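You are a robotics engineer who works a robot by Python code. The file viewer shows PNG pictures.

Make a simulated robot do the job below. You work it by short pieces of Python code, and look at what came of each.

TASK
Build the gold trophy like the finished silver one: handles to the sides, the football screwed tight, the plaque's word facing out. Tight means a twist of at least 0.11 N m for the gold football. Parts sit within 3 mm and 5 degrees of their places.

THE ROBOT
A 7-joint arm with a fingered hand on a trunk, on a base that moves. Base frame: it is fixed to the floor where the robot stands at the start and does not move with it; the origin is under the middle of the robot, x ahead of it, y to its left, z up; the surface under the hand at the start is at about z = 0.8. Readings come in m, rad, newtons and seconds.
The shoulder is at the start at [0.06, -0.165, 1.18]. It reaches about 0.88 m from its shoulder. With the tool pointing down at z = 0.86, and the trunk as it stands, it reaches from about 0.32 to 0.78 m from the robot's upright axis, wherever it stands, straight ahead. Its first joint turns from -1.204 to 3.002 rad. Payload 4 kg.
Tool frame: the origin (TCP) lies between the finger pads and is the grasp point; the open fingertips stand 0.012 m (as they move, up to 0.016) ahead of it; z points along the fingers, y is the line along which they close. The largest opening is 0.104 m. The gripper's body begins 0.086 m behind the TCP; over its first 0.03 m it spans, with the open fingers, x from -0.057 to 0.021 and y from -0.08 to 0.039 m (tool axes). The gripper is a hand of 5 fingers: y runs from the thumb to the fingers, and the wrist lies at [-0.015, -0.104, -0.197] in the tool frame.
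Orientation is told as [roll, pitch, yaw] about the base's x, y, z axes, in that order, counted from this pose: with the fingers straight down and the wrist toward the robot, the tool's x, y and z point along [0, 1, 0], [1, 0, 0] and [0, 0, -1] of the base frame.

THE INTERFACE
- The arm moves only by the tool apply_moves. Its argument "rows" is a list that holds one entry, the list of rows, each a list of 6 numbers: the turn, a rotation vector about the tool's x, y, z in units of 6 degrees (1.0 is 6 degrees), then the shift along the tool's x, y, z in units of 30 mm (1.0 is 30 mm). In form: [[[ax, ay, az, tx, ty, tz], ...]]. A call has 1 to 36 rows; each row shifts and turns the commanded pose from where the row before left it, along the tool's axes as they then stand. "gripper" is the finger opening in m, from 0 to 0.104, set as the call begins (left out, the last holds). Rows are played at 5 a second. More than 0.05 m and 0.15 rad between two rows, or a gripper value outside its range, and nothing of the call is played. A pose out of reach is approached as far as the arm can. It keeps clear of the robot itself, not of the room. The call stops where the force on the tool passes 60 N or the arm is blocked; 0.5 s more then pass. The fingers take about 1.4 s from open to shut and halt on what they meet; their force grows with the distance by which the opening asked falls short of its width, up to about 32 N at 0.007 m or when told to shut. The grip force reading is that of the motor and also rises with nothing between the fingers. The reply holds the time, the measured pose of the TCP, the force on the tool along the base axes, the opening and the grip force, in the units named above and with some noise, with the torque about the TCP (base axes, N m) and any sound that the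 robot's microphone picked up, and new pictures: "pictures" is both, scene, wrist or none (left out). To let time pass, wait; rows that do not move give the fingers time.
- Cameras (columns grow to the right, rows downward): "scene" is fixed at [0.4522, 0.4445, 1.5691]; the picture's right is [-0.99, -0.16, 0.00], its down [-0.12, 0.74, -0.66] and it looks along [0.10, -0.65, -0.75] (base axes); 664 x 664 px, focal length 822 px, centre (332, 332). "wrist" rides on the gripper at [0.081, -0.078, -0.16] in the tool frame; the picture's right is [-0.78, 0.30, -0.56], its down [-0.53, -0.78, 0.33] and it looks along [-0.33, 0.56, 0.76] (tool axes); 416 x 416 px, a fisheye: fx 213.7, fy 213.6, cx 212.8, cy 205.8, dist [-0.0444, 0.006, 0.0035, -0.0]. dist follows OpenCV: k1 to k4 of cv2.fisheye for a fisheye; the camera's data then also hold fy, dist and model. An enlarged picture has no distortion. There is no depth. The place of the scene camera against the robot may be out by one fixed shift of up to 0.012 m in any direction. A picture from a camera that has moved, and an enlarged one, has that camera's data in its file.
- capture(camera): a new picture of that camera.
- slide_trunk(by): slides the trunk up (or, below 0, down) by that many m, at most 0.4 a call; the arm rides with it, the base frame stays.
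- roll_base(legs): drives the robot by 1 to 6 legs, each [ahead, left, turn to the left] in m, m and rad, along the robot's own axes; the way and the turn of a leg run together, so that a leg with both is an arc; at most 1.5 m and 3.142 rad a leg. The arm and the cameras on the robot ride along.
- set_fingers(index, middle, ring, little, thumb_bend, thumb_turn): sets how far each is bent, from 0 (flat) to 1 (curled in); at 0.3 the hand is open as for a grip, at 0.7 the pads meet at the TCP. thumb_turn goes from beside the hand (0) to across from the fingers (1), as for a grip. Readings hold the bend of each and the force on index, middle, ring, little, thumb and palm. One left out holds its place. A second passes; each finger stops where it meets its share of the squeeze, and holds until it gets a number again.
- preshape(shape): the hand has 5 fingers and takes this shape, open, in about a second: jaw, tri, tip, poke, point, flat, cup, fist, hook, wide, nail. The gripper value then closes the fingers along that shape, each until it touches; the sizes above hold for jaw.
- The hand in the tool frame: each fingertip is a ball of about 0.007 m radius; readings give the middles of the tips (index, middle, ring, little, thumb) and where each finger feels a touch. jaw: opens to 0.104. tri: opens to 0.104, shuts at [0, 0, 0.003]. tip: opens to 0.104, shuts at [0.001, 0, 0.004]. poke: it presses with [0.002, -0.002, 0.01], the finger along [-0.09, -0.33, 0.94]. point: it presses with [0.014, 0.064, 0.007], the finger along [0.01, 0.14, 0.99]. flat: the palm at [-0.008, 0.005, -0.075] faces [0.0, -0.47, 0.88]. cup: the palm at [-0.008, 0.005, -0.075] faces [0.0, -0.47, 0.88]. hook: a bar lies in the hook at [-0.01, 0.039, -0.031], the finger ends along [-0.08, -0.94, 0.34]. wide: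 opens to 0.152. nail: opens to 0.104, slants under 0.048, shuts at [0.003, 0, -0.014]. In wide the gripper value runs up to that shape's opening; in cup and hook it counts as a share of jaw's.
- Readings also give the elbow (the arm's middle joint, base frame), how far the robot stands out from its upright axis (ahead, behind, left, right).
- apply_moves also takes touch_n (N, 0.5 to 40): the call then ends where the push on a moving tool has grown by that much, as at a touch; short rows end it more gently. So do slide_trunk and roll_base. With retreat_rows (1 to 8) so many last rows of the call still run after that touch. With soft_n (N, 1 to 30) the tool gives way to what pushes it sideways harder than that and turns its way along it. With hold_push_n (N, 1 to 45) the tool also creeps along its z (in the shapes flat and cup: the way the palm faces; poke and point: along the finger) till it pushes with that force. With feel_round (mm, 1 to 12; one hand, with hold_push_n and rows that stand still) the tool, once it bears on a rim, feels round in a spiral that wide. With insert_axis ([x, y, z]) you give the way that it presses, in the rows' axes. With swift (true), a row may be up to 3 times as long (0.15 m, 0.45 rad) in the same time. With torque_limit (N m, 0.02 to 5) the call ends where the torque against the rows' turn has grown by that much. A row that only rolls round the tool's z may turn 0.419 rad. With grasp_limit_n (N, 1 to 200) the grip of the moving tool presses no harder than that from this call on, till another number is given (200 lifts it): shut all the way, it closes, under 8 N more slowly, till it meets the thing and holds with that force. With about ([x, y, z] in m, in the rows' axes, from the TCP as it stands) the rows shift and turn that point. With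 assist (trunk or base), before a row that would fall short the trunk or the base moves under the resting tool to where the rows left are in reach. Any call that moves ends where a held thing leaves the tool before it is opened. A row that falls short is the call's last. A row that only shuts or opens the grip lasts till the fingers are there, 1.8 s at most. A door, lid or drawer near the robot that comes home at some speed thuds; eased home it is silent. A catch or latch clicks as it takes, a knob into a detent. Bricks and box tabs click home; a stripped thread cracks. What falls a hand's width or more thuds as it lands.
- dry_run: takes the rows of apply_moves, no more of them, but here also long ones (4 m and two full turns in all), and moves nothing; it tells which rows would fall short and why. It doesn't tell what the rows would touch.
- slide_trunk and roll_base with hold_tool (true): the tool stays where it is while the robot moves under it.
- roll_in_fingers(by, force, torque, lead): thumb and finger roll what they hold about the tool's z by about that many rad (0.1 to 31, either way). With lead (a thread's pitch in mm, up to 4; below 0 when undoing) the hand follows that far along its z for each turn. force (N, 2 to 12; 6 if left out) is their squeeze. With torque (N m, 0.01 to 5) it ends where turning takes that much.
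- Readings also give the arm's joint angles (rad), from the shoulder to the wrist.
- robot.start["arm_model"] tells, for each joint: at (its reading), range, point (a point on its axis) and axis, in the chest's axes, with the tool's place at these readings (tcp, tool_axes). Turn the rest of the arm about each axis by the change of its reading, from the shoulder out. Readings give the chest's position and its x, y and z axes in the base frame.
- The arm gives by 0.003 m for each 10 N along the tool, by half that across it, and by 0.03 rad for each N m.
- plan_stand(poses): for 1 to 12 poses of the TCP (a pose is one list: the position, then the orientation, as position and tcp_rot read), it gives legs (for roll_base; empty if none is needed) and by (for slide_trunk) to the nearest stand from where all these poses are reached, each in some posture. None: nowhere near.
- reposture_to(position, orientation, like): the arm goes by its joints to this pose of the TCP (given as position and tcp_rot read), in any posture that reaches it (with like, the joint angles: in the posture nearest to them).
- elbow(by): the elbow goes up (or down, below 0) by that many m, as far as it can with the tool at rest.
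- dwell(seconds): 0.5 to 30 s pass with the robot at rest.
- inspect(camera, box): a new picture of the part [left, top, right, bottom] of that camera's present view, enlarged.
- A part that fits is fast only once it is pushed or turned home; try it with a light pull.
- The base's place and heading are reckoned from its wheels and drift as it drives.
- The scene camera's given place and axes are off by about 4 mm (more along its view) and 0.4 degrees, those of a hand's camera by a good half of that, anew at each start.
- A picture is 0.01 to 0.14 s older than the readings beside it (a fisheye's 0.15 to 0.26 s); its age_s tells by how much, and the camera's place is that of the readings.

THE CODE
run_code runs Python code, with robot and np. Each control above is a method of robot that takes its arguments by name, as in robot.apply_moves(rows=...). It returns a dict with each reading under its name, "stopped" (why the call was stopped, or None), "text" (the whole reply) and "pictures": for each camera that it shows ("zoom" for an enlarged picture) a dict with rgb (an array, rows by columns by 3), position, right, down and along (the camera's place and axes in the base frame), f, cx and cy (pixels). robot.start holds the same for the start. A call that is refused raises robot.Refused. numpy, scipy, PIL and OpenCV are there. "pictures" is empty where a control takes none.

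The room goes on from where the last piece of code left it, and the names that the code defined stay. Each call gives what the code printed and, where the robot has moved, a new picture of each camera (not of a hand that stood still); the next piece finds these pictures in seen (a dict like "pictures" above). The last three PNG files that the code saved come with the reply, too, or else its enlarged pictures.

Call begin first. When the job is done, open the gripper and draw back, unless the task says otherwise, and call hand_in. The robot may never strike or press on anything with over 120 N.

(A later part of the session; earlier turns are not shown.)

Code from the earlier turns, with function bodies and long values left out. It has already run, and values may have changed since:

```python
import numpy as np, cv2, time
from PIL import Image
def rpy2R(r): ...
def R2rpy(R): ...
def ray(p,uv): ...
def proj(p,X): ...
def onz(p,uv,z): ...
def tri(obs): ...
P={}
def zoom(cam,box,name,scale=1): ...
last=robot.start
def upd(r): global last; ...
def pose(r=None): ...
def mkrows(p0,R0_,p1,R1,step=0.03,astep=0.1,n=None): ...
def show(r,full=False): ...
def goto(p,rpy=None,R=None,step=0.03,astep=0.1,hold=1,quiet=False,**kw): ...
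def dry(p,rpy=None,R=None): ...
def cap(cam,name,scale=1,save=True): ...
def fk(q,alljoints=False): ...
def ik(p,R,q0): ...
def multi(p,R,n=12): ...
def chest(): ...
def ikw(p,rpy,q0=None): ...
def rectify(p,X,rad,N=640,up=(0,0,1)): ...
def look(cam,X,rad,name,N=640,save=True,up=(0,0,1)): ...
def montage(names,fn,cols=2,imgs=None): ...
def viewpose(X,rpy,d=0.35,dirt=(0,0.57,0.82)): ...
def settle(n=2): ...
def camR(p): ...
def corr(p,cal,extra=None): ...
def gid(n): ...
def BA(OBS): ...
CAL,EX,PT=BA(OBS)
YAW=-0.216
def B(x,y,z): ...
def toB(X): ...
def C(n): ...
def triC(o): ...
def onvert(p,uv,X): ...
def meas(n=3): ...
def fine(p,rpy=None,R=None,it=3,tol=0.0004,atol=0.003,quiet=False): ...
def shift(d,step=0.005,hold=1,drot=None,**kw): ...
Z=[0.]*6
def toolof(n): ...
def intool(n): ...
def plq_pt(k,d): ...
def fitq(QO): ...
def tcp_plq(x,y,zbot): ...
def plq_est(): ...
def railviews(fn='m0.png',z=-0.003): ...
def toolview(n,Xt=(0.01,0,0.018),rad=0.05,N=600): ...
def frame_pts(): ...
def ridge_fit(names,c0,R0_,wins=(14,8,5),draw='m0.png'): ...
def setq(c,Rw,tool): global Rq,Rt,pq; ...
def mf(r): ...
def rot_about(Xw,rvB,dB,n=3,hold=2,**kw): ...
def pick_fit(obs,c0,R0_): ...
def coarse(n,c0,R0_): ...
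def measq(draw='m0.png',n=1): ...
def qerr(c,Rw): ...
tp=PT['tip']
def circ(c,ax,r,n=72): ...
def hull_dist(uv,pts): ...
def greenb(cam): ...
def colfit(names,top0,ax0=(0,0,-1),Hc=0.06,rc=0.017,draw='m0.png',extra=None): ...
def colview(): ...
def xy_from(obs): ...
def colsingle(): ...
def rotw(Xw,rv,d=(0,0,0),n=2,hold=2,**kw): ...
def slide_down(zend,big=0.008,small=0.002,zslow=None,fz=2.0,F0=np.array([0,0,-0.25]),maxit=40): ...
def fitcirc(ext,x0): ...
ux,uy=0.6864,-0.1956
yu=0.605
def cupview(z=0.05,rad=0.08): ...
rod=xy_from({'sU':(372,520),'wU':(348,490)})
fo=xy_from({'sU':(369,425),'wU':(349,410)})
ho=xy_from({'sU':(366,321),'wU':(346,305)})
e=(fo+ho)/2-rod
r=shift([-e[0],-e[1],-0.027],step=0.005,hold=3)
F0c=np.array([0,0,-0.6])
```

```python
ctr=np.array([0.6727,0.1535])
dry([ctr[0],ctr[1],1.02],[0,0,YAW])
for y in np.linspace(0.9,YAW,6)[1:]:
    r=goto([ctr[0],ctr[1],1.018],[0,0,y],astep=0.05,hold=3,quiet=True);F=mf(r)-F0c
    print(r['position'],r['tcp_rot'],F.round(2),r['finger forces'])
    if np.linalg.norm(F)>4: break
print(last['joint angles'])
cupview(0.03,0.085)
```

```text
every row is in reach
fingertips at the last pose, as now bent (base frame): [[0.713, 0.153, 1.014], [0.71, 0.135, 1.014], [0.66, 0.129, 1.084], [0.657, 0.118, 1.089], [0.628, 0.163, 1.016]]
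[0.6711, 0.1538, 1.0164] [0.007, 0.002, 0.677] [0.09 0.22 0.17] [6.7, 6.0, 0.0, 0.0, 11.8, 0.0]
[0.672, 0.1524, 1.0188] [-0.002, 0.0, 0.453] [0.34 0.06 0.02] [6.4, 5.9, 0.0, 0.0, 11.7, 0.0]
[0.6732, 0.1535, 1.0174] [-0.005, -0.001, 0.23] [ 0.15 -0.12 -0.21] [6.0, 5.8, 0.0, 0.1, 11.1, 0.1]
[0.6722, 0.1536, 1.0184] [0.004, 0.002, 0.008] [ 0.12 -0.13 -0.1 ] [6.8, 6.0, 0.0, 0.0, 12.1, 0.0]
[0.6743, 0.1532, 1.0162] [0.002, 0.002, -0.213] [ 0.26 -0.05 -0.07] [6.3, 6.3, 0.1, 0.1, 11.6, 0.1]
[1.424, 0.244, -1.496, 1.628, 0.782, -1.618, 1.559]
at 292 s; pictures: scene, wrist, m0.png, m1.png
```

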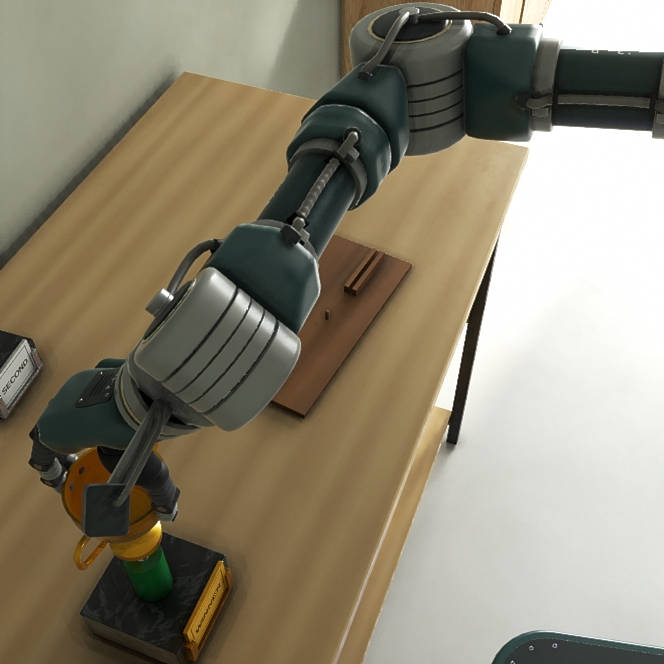

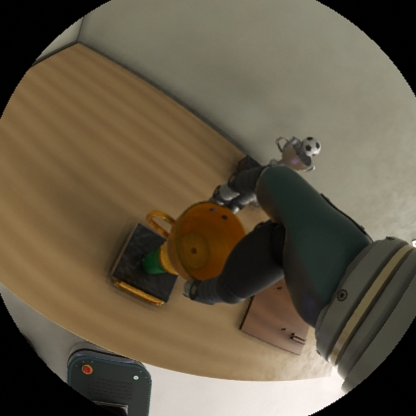

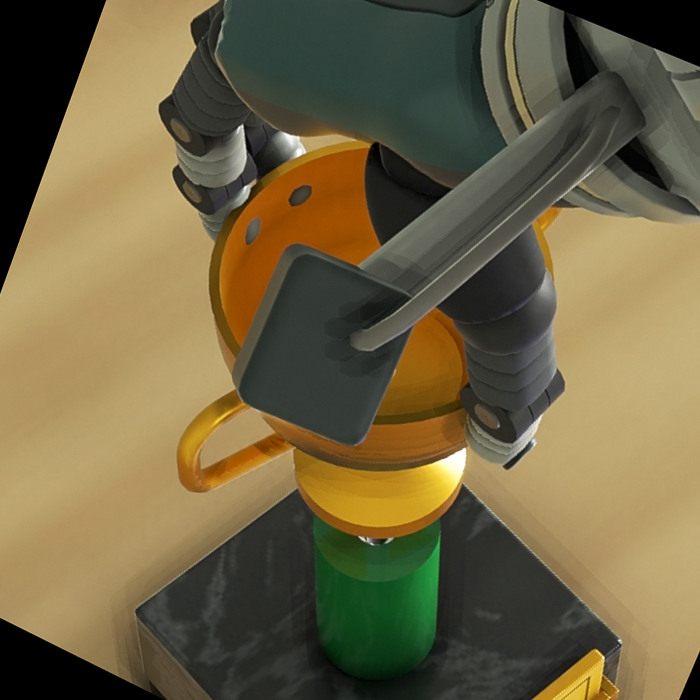

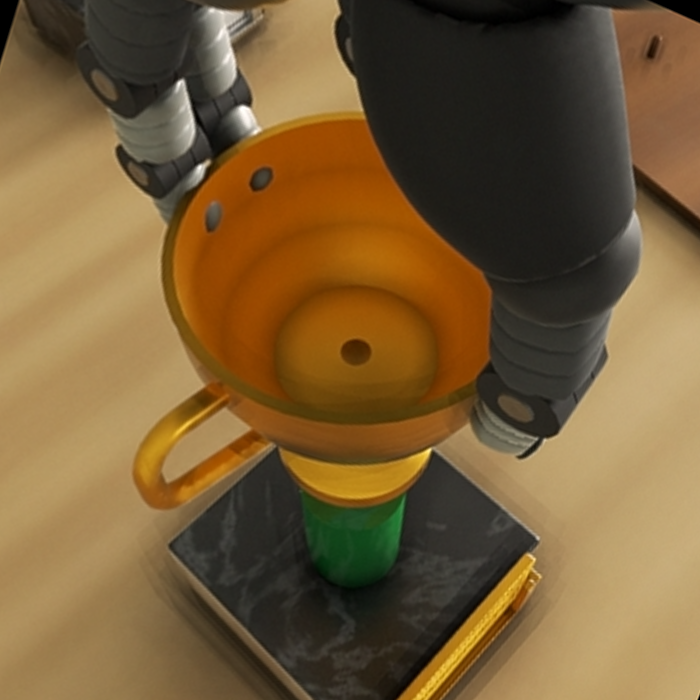

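```python
slide_down(0.972,big=0.005,small=0.0015,zslow=0.985,F0=F0c,fz=1.8)
print(last['touch'],last['tcp_rot']);cupview(0.03,0.085)
```

```text
[0.6744, 0.1544, 1.0113] [ 0.48 -0.69 -0.1 ] [6.4, 6.4, 0.0, 0.0, 11.4, 0.0]
[0.6736, 0.1533, 1.0066] [ 0.67 -0.26 -0.08] [6.3, 6.1, 0.0, 0.0, 11.2, 0.1]
[0.6741, 0.154, 1.002] [ 0.04  0.2  -0.17] [6.2, 5.9, 0.0, 0.1, 11.3, 0.1]
[0.6731, 0.1547, 0.9973] [0.01 0.09 0.04] [6.3, 6.3, 0.1, 0.1, 12.0, 0.0]
[0.6714, 0.1554, 0.9922] [ 0.34 -0.18 -0.2 ] [6.4, 6.3, 0.0, 0.1, 12.0, 0.1]
[0.6734, 0.1534, 0.9871] [-0.21  0.16  0.11] [6.4, 6.4, 0.0, 0.0, 11.8, 0.0]
[0.6735, 0.1533, 0.9868] [ 0.12 -0.1  -0.06] [6.4, 6.3, 0.1, 0.0, 12.0, 0.0]
[0.6725, 0.1543, 0.9843] [ 0.36  0.11 -0.14] [6.4, 6.4, 0.0, 0.0, 12.0, 0.1]
[0.6733, 0.1537, 0.9821] [ 0.07 -0.35 -0.09] [6.5, 5.9, 0.0, 0.0, 11.6, 0.0]
[0.6733, 0.1537, 0.9818] [-0.08  0.18  2.56] [5.7, 5.9, 0.0, 0.0, 11.2, 0.1]
[[0.0086, 0.0361, 0.0036], [-0.0079, 0.0378, 0.0037], None, None, [-0.0005, -0.0389, 0.0029]] [0.004, 0.0, -0.213]
at 302 s; pictures: scene, wrist, m0.png, m1.png
```

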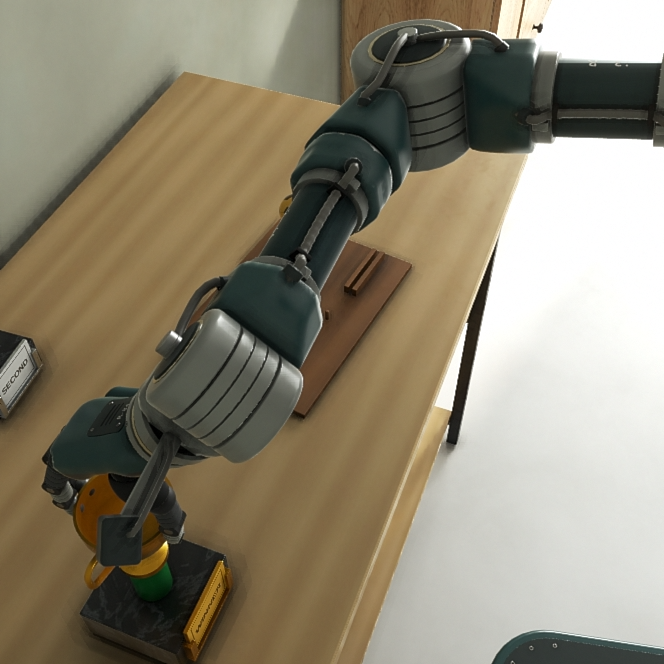

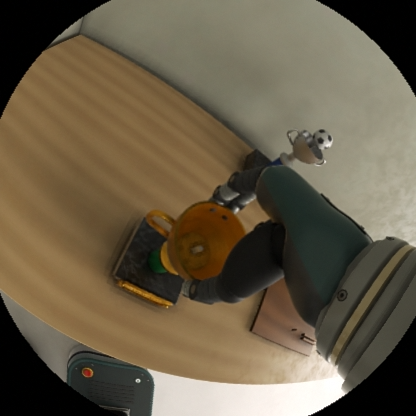

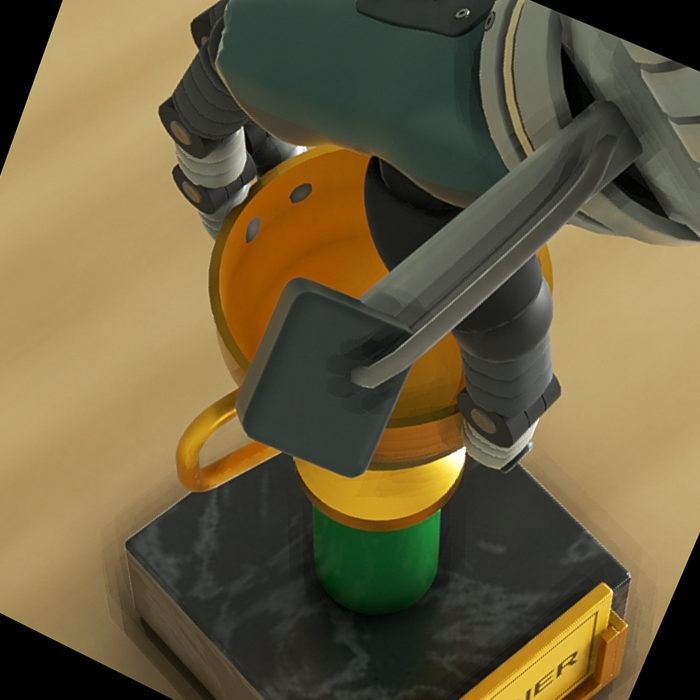

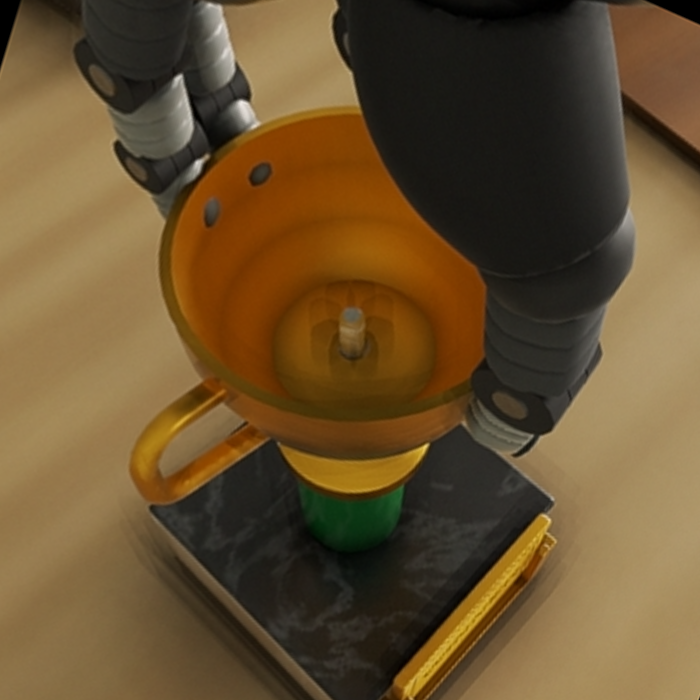

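```python
shift([0,0,0.0004],hold=1)
r=upd(robot.apply_moves(rows=[[Z]*6],gripper=0.1));print(r['opening'],r['finger forces'],mf(r))
r=shift([0,0,0.05],step=0.008,touch_n=4);show(r)
UX=np.array([tp[0],tp[1],0.965])
pv=viewpose(UX,[0,0,0.7],0.27,(0.0,0.15,0.98));print(pv)
goto([pv[0],pv[1],1.075],[0,0,0.7],step=0.02,hold=3)
look('wrist',UX-[0,0,0.02],0.09,'wV0',N=800)
goto([0.64,-0.05,1.06],[0,0,0.6],step=0.02,hold=3)
look('scene',UX-[0,0,0.02],0.09,'sV0',N=800)
```

```text
0.0961 [0.1, 0.0, 0.0, 0.0, 0.0, 0.0] [-0.11 -0.06  0.15]
t 311.6 pos [0.6708, 0.1526, 1.0321] rot [0.002, 0.002, -0.213] F [-0.1, 0.9, -0.1] T [0.0, 0.04, 0.01] open 0.0961 gf 0.0 stop None
[0.7537 0.1153 1.0719]
t 314.3 pos [0.7555, 0.1158, 1.0762] rot [-0.006, -0.006, 0.702] F [-0.5, 0.6, 0.5] T [0.0, -0.02, 0.03] open 0.0961 gf 0.1 stop None
t 317.2 pos [0.6394, -0.0478, 1.0591] rot [0.001, 0.006, 0.596] F [-0.2, -0.6, -0.4] T [-0.01, 0.0, 0.01] open 0.0961 gf 0.0 stop None
at 317 s; pictures: scene, wrist, wV0.png, sV0.png
```

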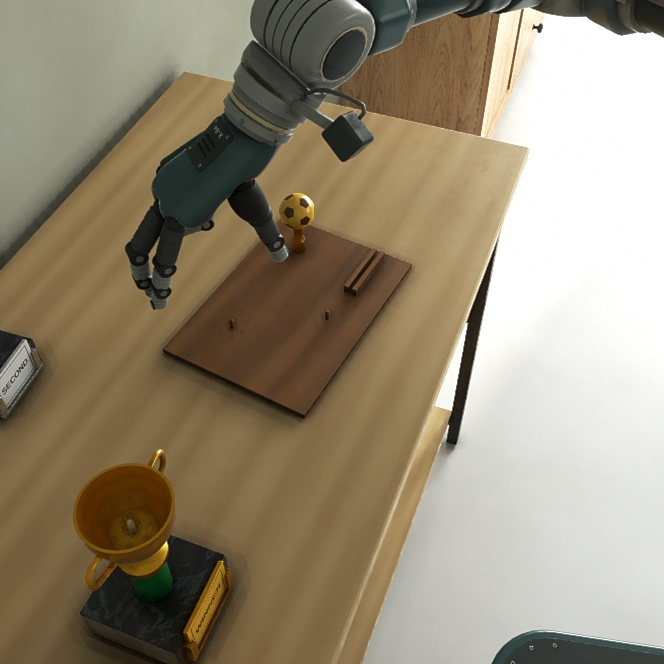

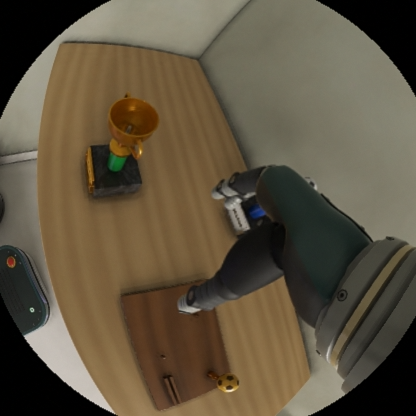

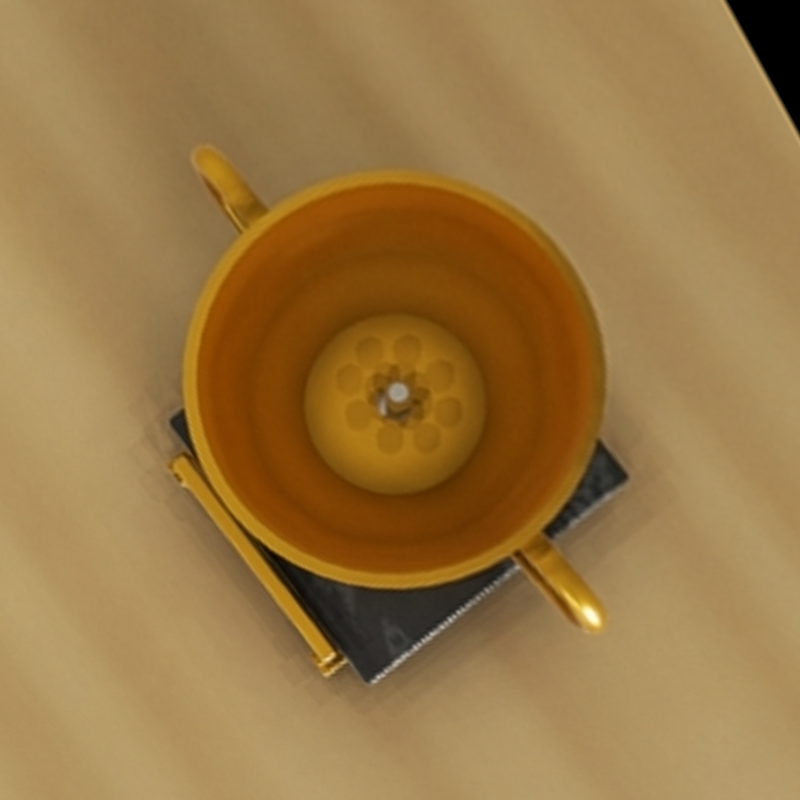

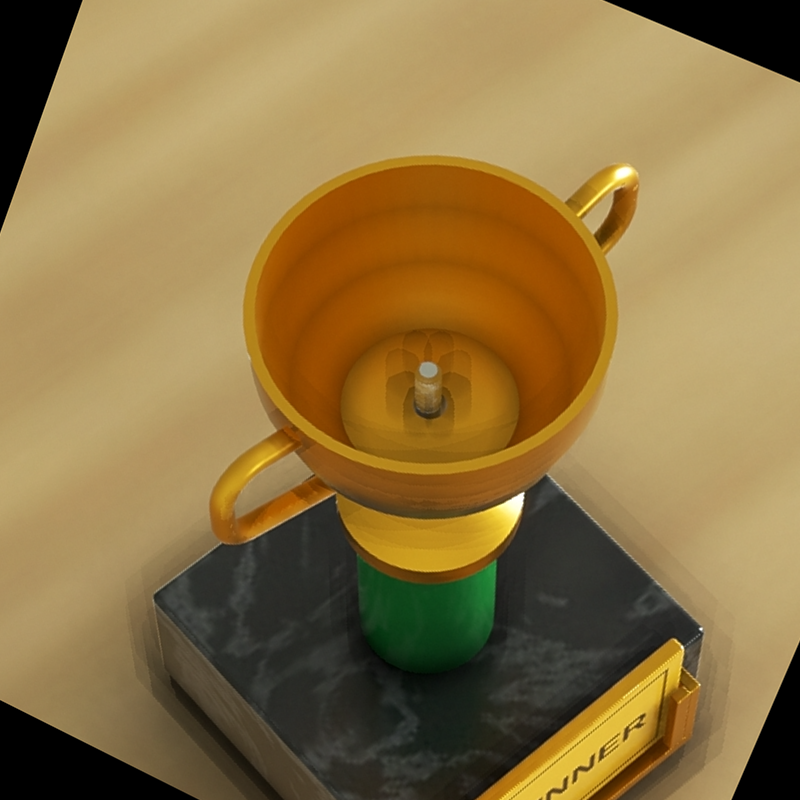

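```python
def yawline(n,a,b,z):
    A=onz(C(n),a,z);Bb=onz(C(n),b,z);d=A-Bb;return np.degrees(np.arctan2(d[1],d[0])),np.linalg.norm(d),(A+Bb)/2
print('handles w',yawline('wV0',(205,158),(593,617),0.978))
print('handles s',yawline('sV0',(225,490),(624,176),0.98),yawline('sV0',(290,439),(576,208),0.981))
print('base front',yawline('wV0',(169,419),(371,684),0.842),'side',yawline('wV0',(630,479),(371,684),0.842))
print('plaque',yawline('wV0',(181,462),(332,664),0.856))
print('rod tip',triC({'wV0':(399,391),'sV0':(429,370)}))
```

```text
handles w (np.float64(79.62568943800665), np.float64(0.1205303784345567), array([0.6706, 0.154 , 0.978 ]))
handles s (np.float64(79.50905495103636), np.float64(0.11758615337265813), array([0.6731, 0.153 , 0.98  ])) (np.float64(80.26518859039543), np.float64(0.08541014324238752), array([0.6729, 0.1512, 0.981 ]))
base front (np.float64(77.69076356429744), np.float64(0.10019560347027336), array([0.6228, 0.1639, 0.842 ])) side (np.float64(-12.43054309598046), np.float64(0.09893296469114096), array([0.6605, 0.1043, 0.842 ]))
plaque (np.float64(77.24148893274302), np.float64(0.07302026194390793), array([0.6184, 0.1632, 0.856 ]))
rod tip (array([0.672 , 0.1537, 0.9641]), array([0.0007, 0.0007]))
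at 317 s; pictures: none, as the robot has not moved
```

```python
def dryturn(p,y0,y1):
    p0,Rc=pose();rows=mkrows(p0,Rc,np.array(p),rpy2R([0,0,y0]),0.12,0.4);n0=len(rows)
    n=int(np.ceil(abs(y1-y0)/0.2));rows+=[[0,0,float(-(y1-y0)/n/np.radians(6)),0,0,0]]*n
    print(n0,n,robot.dry_run(rows=[rows])['text'].split('\n')[0])
dryturn([tp[0],tp[1],1.03],0.6,3.6);dryturn([tp[0],tp[1],1.03],0.6,-2.0)
bx,by,bz=PT['ball'];yb=0.3
goto([bx,by,0.97],[0,0,yb],gripper=0.066,step=0.025)
goto([bx,by,0.925],[0,0,yb],step=0.015);fine([bx,by,0.92],[0,0,yb],it=1,tol=0.0012,atol=0.008)
goto([bx,by,0.879],[0,0,yb],step=0.007,touch_n=3);fine([bx,by,0.879],[0,0,yb],it=1,tol=0.0012,atol=0.008)
print(last['fingertips'])
X=[bx,by,0.86]
look('scene',X,0.06,'a',N=600,save=False);look('wrist',X,0.06,'b',N=600,save=False);montage(['a','b'],'m0.png')
```

```text
2 15 would fall short: row 14, 15, 16, 17 (row 14: joint 6 at its end (1 is at the shoulder); short by 0.001 m and 0.175 rad; no clear posture reaches the last pose from here; it does with the base 0.1 m ahead and 0.0 to the left; it does with the tool turned by [0.227, -0.471, 0.0] rad about the base axes; with assist the robot looks for a place from which the rows are in reach)
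2 13 every row is in reach
t 320.4 pos [0.6299, -0.3469, 0.9704] rot [0.0, 0.0, 0.296] F [1.2, 0.1, 0.3] T [0.02, -0.01, 0.0] open 0.0661 gf 0.0 stop None
t 321.7 pos [0.6299, -0.3454, 0.9241] rot [0.0, 0.0, 0.304] F [0.2, 1.0, -0.1] T [-0.01, 0.02, 0.05] open 0.0661 gf 0.1 stop None
fine 1 err mm [-0.2  0.4  0.5] rot [-0.0029 -0.0009  0.003 ] F [-0.6, 0.5, -0.4] ff [0.0, 0.0, 0.1, 0.1, 0.0, 0.0]
t 326.2 pos [0.6308, -0.3452, 0.8789] rot [0.003, -0.001, 0.299] F [0.9, -0.9, -0.3] T [-0.01, 0.0, 0.0] open 0.0661 gf 0.1 stop None
fine 0 err mm [-0.4 -0.3 -0.1] rot [-0.0017 -0.0002  0.0037] F [-0.3, 0.8, -0.5] ff [0.0, 0.1, 0.0, 0.0, 0.0, 0.1]
[[0.0083, 0.0402, 0.0044], [-0.0089, 0.0397, 0.0042], [-0.0246, -0.0071, -0.0559], [-0.0358, -0.0088, -0.0611], [0.0005, -0.0405, 0.003]]
at 327 s; pictures: scene, wrist, m0.png
```

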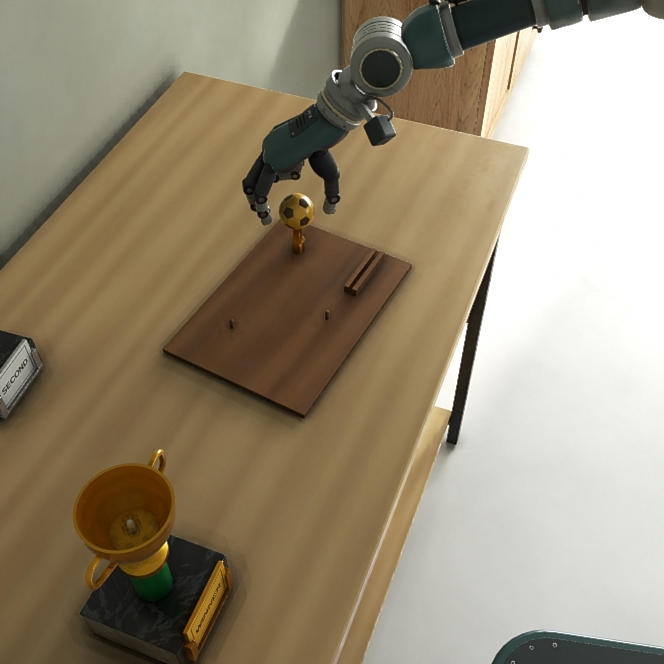

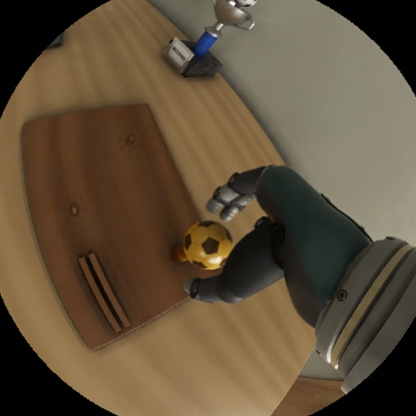

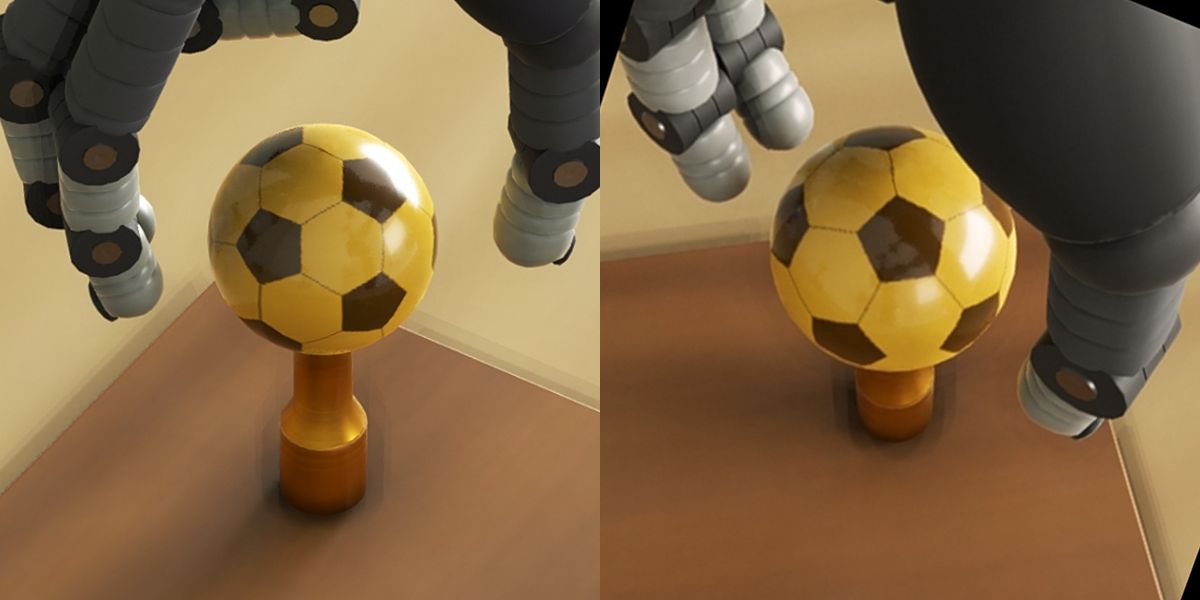

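```python
r=upd(robot.apply_moves(rows=[[Z]*3],gripper=0.052,grasp_limit_n=6));print(r['opening'],r['finger forces'])
r=upd(robot.apply_moves(rows=[[Z]*8],gripper=0.0,grasp_limit_n=6));print(r['opening'],r['finger forces'],r.get('touch'),mf(r))
r=upd(robot.apply_moves(rows=[[Z]*4],gripper=0.0,grasp_limit_n=12));print(r['position'],r['opening'],r['finger forces'],r.get('touch'),r['fingertips'],mf(r))
if r['finger forces'][4]>5 and min(r['finger forces'][:2])>2:
    r=shift([0,0,0.016],step=0.004,hold=3);print(mf(r));r=shift([0,0,0.05],step=0.012,hold=4);show(r);print(r['finger forces'],r['touch'],mf(r))
p,R=meas(1);X=p+R@[0,0,0.025]
look('scene',X,0.06,'a',N=600,save=False);look('wrist',X,0.06,'b',N=600,save=False);montage(['a','b'],'m0.png')
```

```text
0.0518 [0.0, 0.0, 0.0, 0.1, 0.0, 0.1]
0.0386 [2.9, 3.2, 0.1, 0.0, 6.0, 0.1] [[0.007, 0.0205, 0.0045], [-0.0077, 0.0221, 0.0043], None, None, [-0.0003, -0.023, 0.0024]] [0.09 0.03 0.19]
[0.6307, -0.3453, 0.879] 0.0387 [5.9, 6.6, 0.0, 0.0, 12.3, 0.0] [[0.0068, 0.0211, 0.0039], [-0.0078, 0.0223, 0.0037], None, None, [-0.0003, -0.0231, 0.0035]] [[0.0087, 0.0257, 0.0046], [-0.0087, 0.0262, 0.0043], [-0.0251, -0.0038, -0.0658], [-0.037, -0.0065, -0.0702], [-0.0004, -0.028, 0.003]] [ 0.03 -0.2  -0.27]
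[-0.21  0.12 -0.17]
t 335.1 pos [0.6308, -0.345, 0.944] rot [0.003, -0.001, 0.299] F [-0.3, 0.5, -0.2] T [0.02, 0.04, 0.01] open 0.0387 gf 12.2 stop None
[5.9, 6.6, 0.0, 0.0, 12.2, 0.1] [[0.007, 0.0205, 0.0041], [-0.0081, 0.0213, 0.0037], None, None, [0.0002, -0.0238, 0.0032]] [-0.08 -0.14 -0.52]
at 335 s; pictures: scene, wrist, m0.png
```

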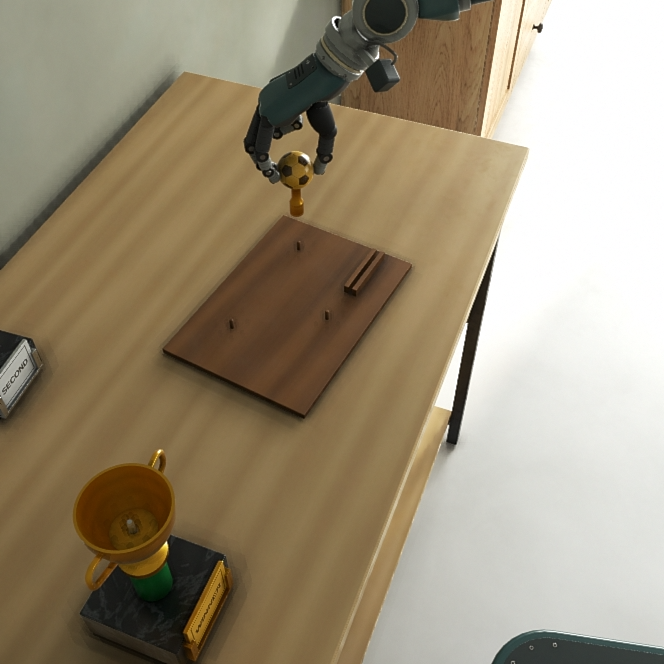

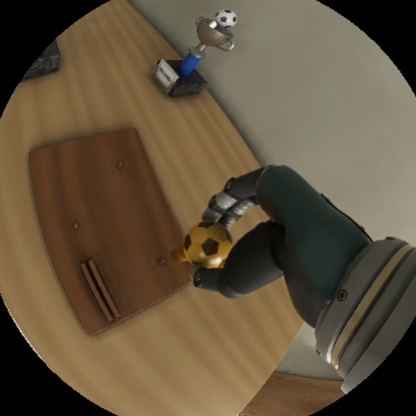

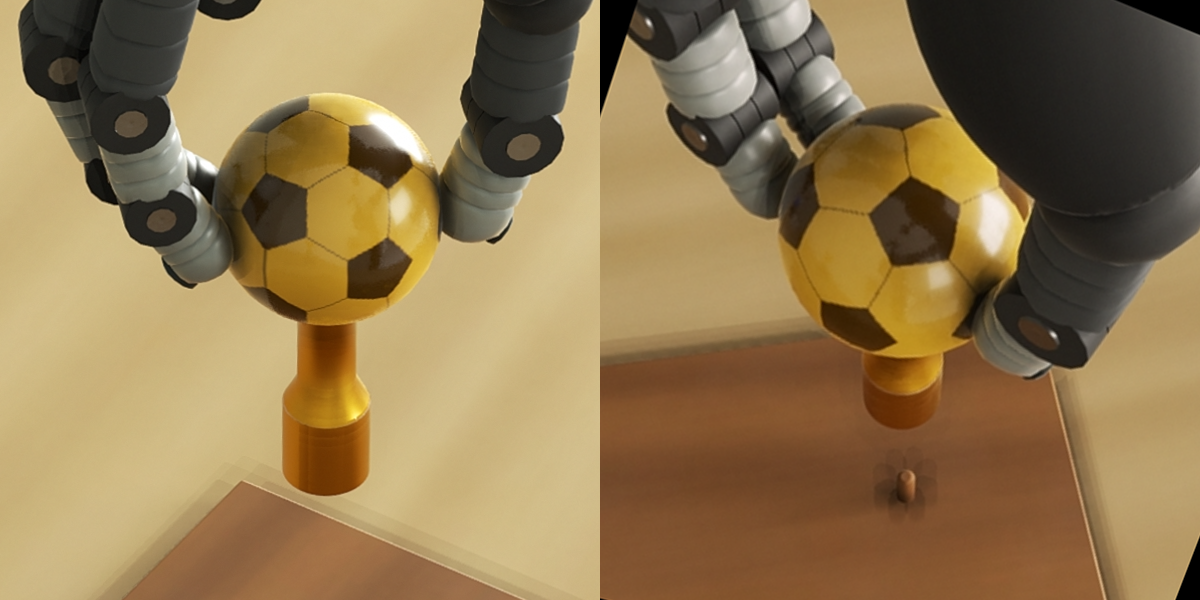

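```python
goto([bx,by+0.03,1.10],[0,0,yb],step=0.02)
goto([0.6727,0.1535,1.10],[0,0,1.0],step=0.02);goto([0.6727,0.1535,1.075],[0,0,1.0],step=0.005,hold=3);print(last['joint angles'],last['finger forces'],last['touch'])
def ballview(z=0.05,rad=0.06):
    p,R=meas(1);X=p+R@[0,0,z]
    look('scene',X,rad,'sF',N=700,save=False);look('wrist',X,rad,'wF',N=700,save=False)
    Image.fromarray(P['sF']['rgb']).save('m0.png');Image.fromarray(P['wF']['rgb']).save('m1.png')
ballview()
```

```text
t 337.4 pos [0.6298, -0.3137, 1.1014] rot [-0.003, -0.006, 0.304] F [0.3, 0.3, -1.3] T [-0.03, -0.01, 0.0] open 0.0387 gf 11.8 stop None
t 342.8 pos [0.6697, 0.1531, 1.0973] rot [0.003, -0.001, 1.003] F [-0.6, -0.2, 0.1] T [-0.01, 0.0, 0.01] open 0.0387 gf 12.2 stop None
t 344.5 pos [0.6741, 0.1546, 1.0735] rot [0.0, 0.005, 1.002] F [-0.5, -0.2, -0.1] T [0.0, 0.0, 0.01] open 0.0387 gf 11.7 stop None
[1.497, 0.442, -1.365, 1.559, 1.429, -1.107, 0.112] [5.9, 6.5, 0.0, 0.1, 11.9, 0.1] [[0.0069, 0.0206, 0.0043], [-0.0078, 0.0215, 0.0043], None, None, [0.0001, -0.0222, 0.0035]]
at 345 s; pictures: scene, wrist, m0.png, m1.png
```

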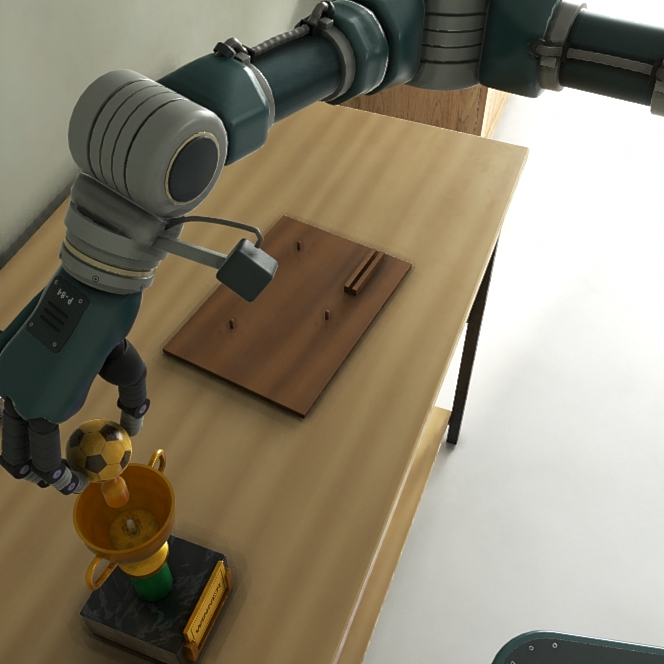

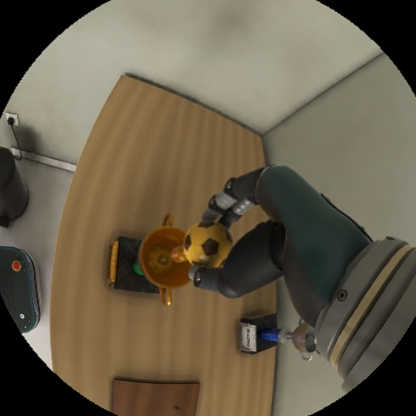

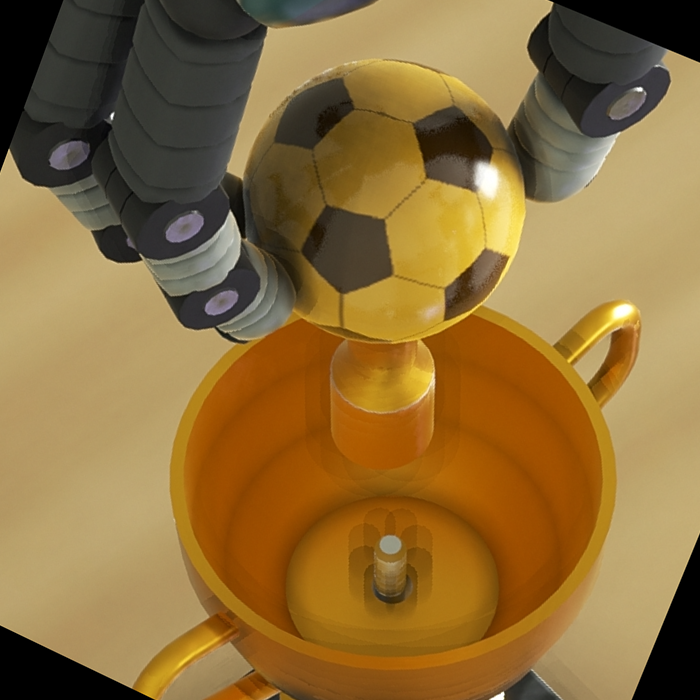

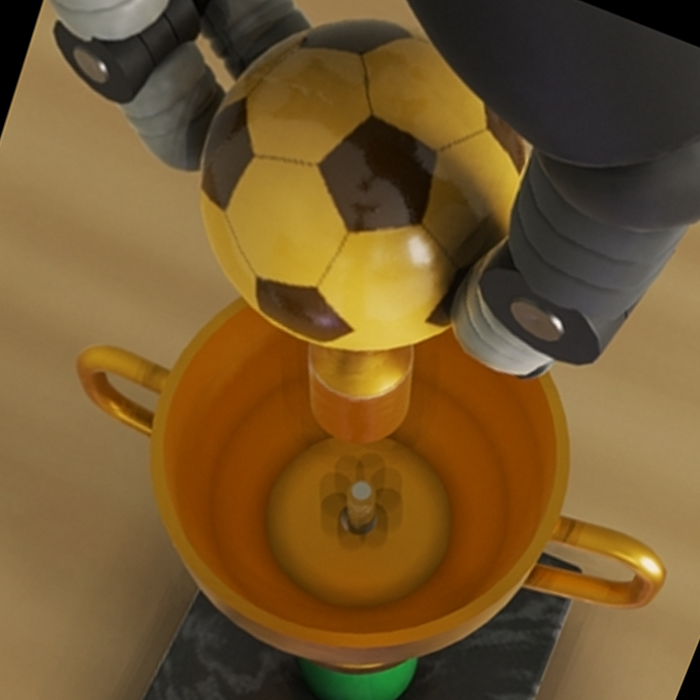

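```python
rod=xy_from({'sF':(390,545),'wF':(361,490)});so=xy_from({'sF':(382.5,425),'wF':(360,400)});ba=xy_from({'sF':(385,201),'wF':(366,186)})
print(rod,(so-rod)*1000,(ba-rod)*1000,triC({'sF':(385,201),'wF':(366,186)}),triC({'sF':(390,545),'wF':(361,490)}))
e=so-rod
r=shift([-e[0],-e[1],-0.03],step=0.005,hold=3);show(r)
ballview(0.05,0.05)
```

```text
[0.6742 0.1522] [1.2563 0.7765] [1.1836 0.3985] (array([0.6754, 0.1526, 1.0688]), array([0., 0.])) (array([0.674 , 0.152 , 0.9598]), array([0.0004, 0.0004]))
t 347.1 pos [0.6738, 0.1517, 1.0452] rot [0.0, 0.005, 1.002] F [-0.2, 0.0, 0.1] T [0.0, -0.03, 0.01] open 0.0383 gf 12.6 stop None
at 347 s; pictures: scene, wrist, m0.png, m1.png
```

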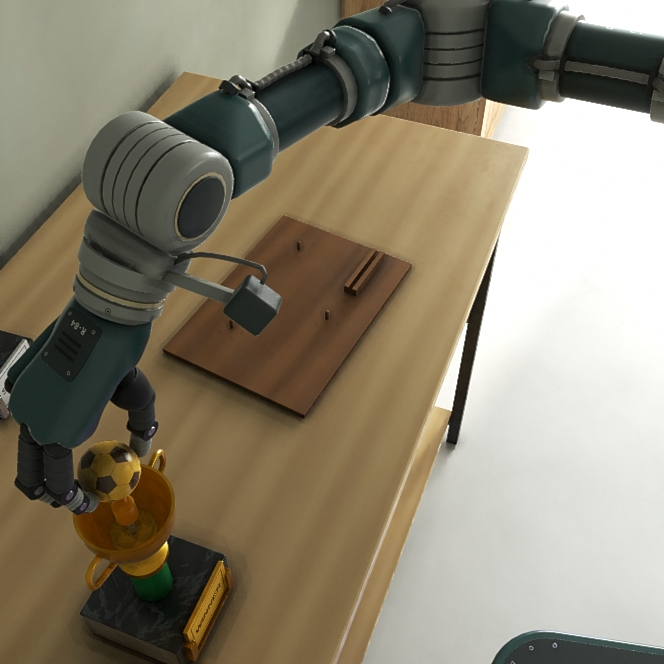

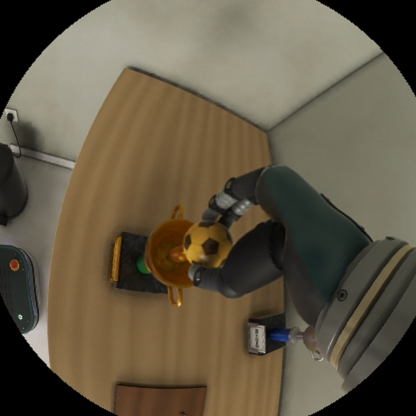

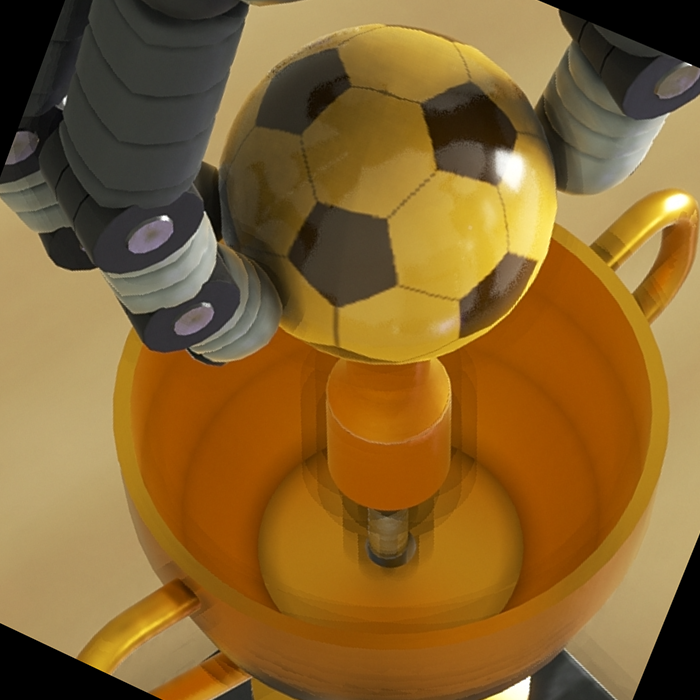

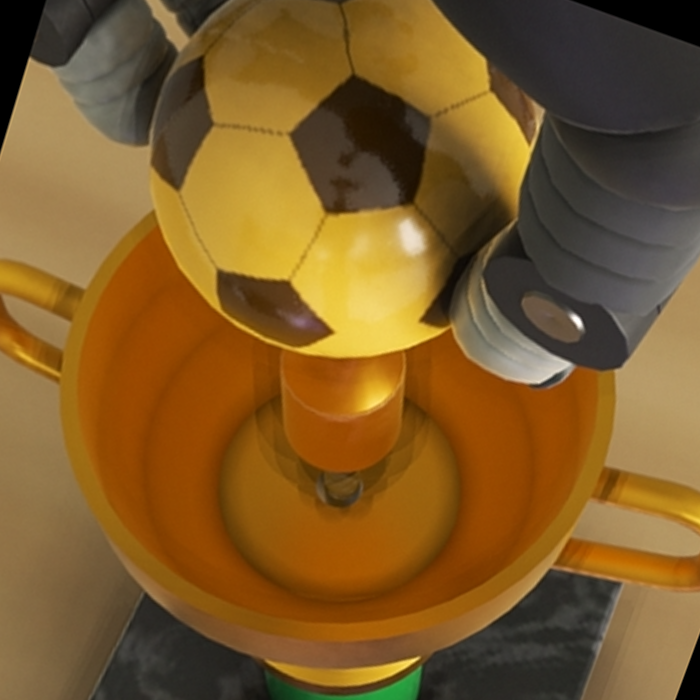

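```python
F0b=np.array([0,0,-0.35])
slide_down(1.018,big=0.004,small=0.001,zslow=1.036,F0=F0b,fz=1.5)
print(last['touch'],last['tcp_rot']);ballview(0.05,0.05)
```

```text
[0.6717, 0.1526, 1.0404] [ 0.1  -0.11 -0.15] [6.2, 6.1, 0.1, 0.0, 11.8, 0.0]
[0.6716, 0.1511, 1.0361] [0.   0.06 0.07] [5.6, 6.6, 0.0, 0.0, 11.8, 0.1]
[0.6734, 0.1513, 1.0359] [-0.06 -0.36 -0.26] [5.7, 6.6, 0.0, 0.0, 11.9, 0.0]
[0.6722, 0.1508, 1.0355] [ 0.01 -0.14  0.04] [5.7, 6.6, 0.0, 0.0, 11.9, 0.0]
[0.6723, 0.1506, 1.0353] [-0.19  0.1   0.54] [5.9, 6.4, 0.0, 0.0, 11.9, 0.0]
[0.6722, 0.1508, 1.035] [0.11 0.17 2.62] [6.0, 6.4, 0.1, 0.0, 12.3, 0.0]
[[0.0071, 0.0226, 0.0035], [-0.0083, 0.0225, 0.0042], None, None, [0.0006, -0.0234, 0.0036]] [0.0, 0.005, 1.002]
at 354 s; pictures: scene, wrist, m0.png, m1.png
```

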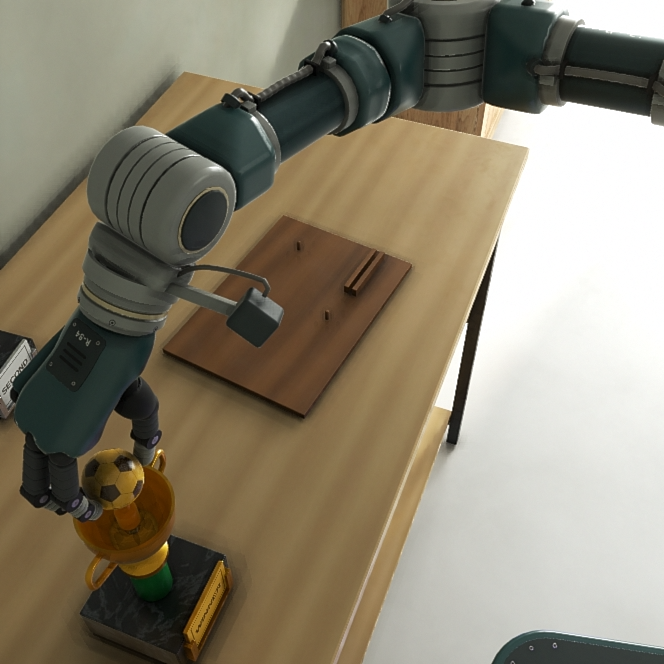

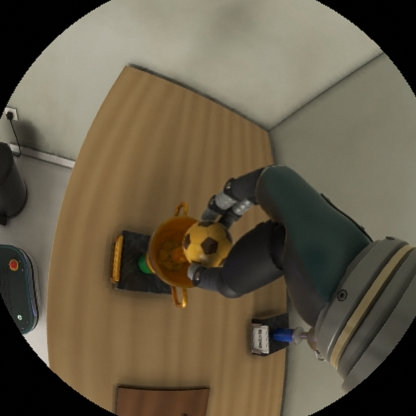

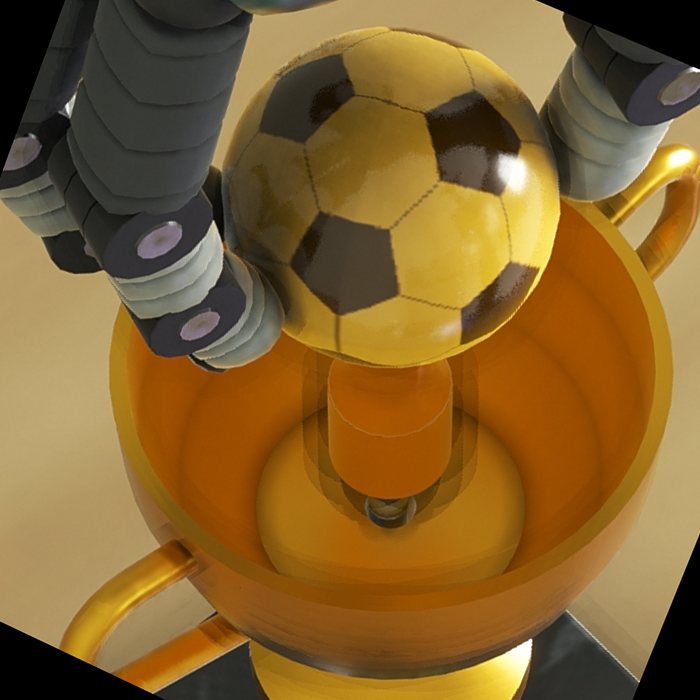

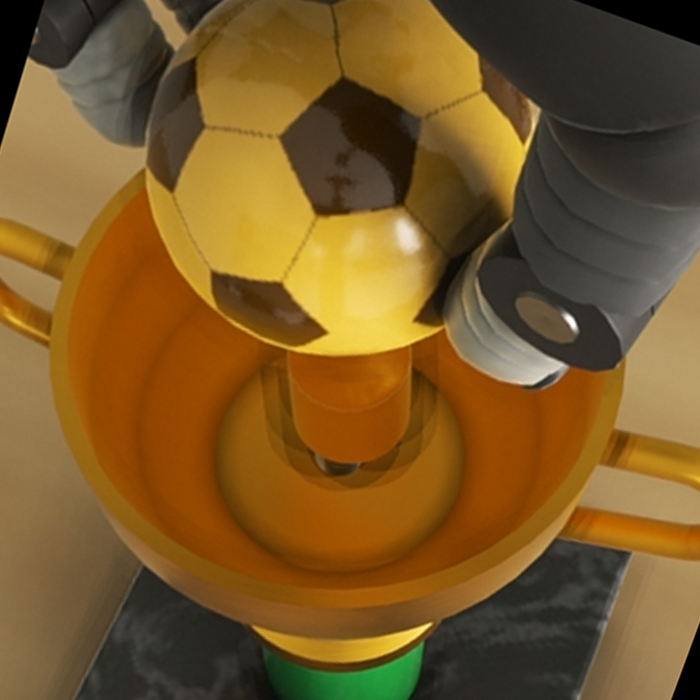

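```python
r=shift([0,0,0.005],step=0.002,hold=2)
r=upd(robot.apply_moves(rows=[[Z]*4],gripper=0.0,grasp_limit_n=20));print(r['position'],mf(r),r['finger forces'],r['touch'],r['fingertips'])
ballview(0.05,0.05)
```

```text
[0.6728, 0.1524, 1.0383] [ 0.07  0.13 -0.66] [10.5, 10.9, 0.1, 0.1, 20.3, 0.0] [[0.0073, 0.0224, 0.0037], [-0.0077, 0.0216, 0.0043], None, None, [0.0001, -0.0232, 0.0032]] [[0.0086, 0.0251, 0.0038], [-0.0087, 0.0259, 0.0038], [-0.0251, -0.0038, -0.0658], [-0.037, -0.0065, -0.0702], [0.0005, -0.0281, 0.003]]
at 356 s; pictures: scene, wrist, m0.png, m1.png
```

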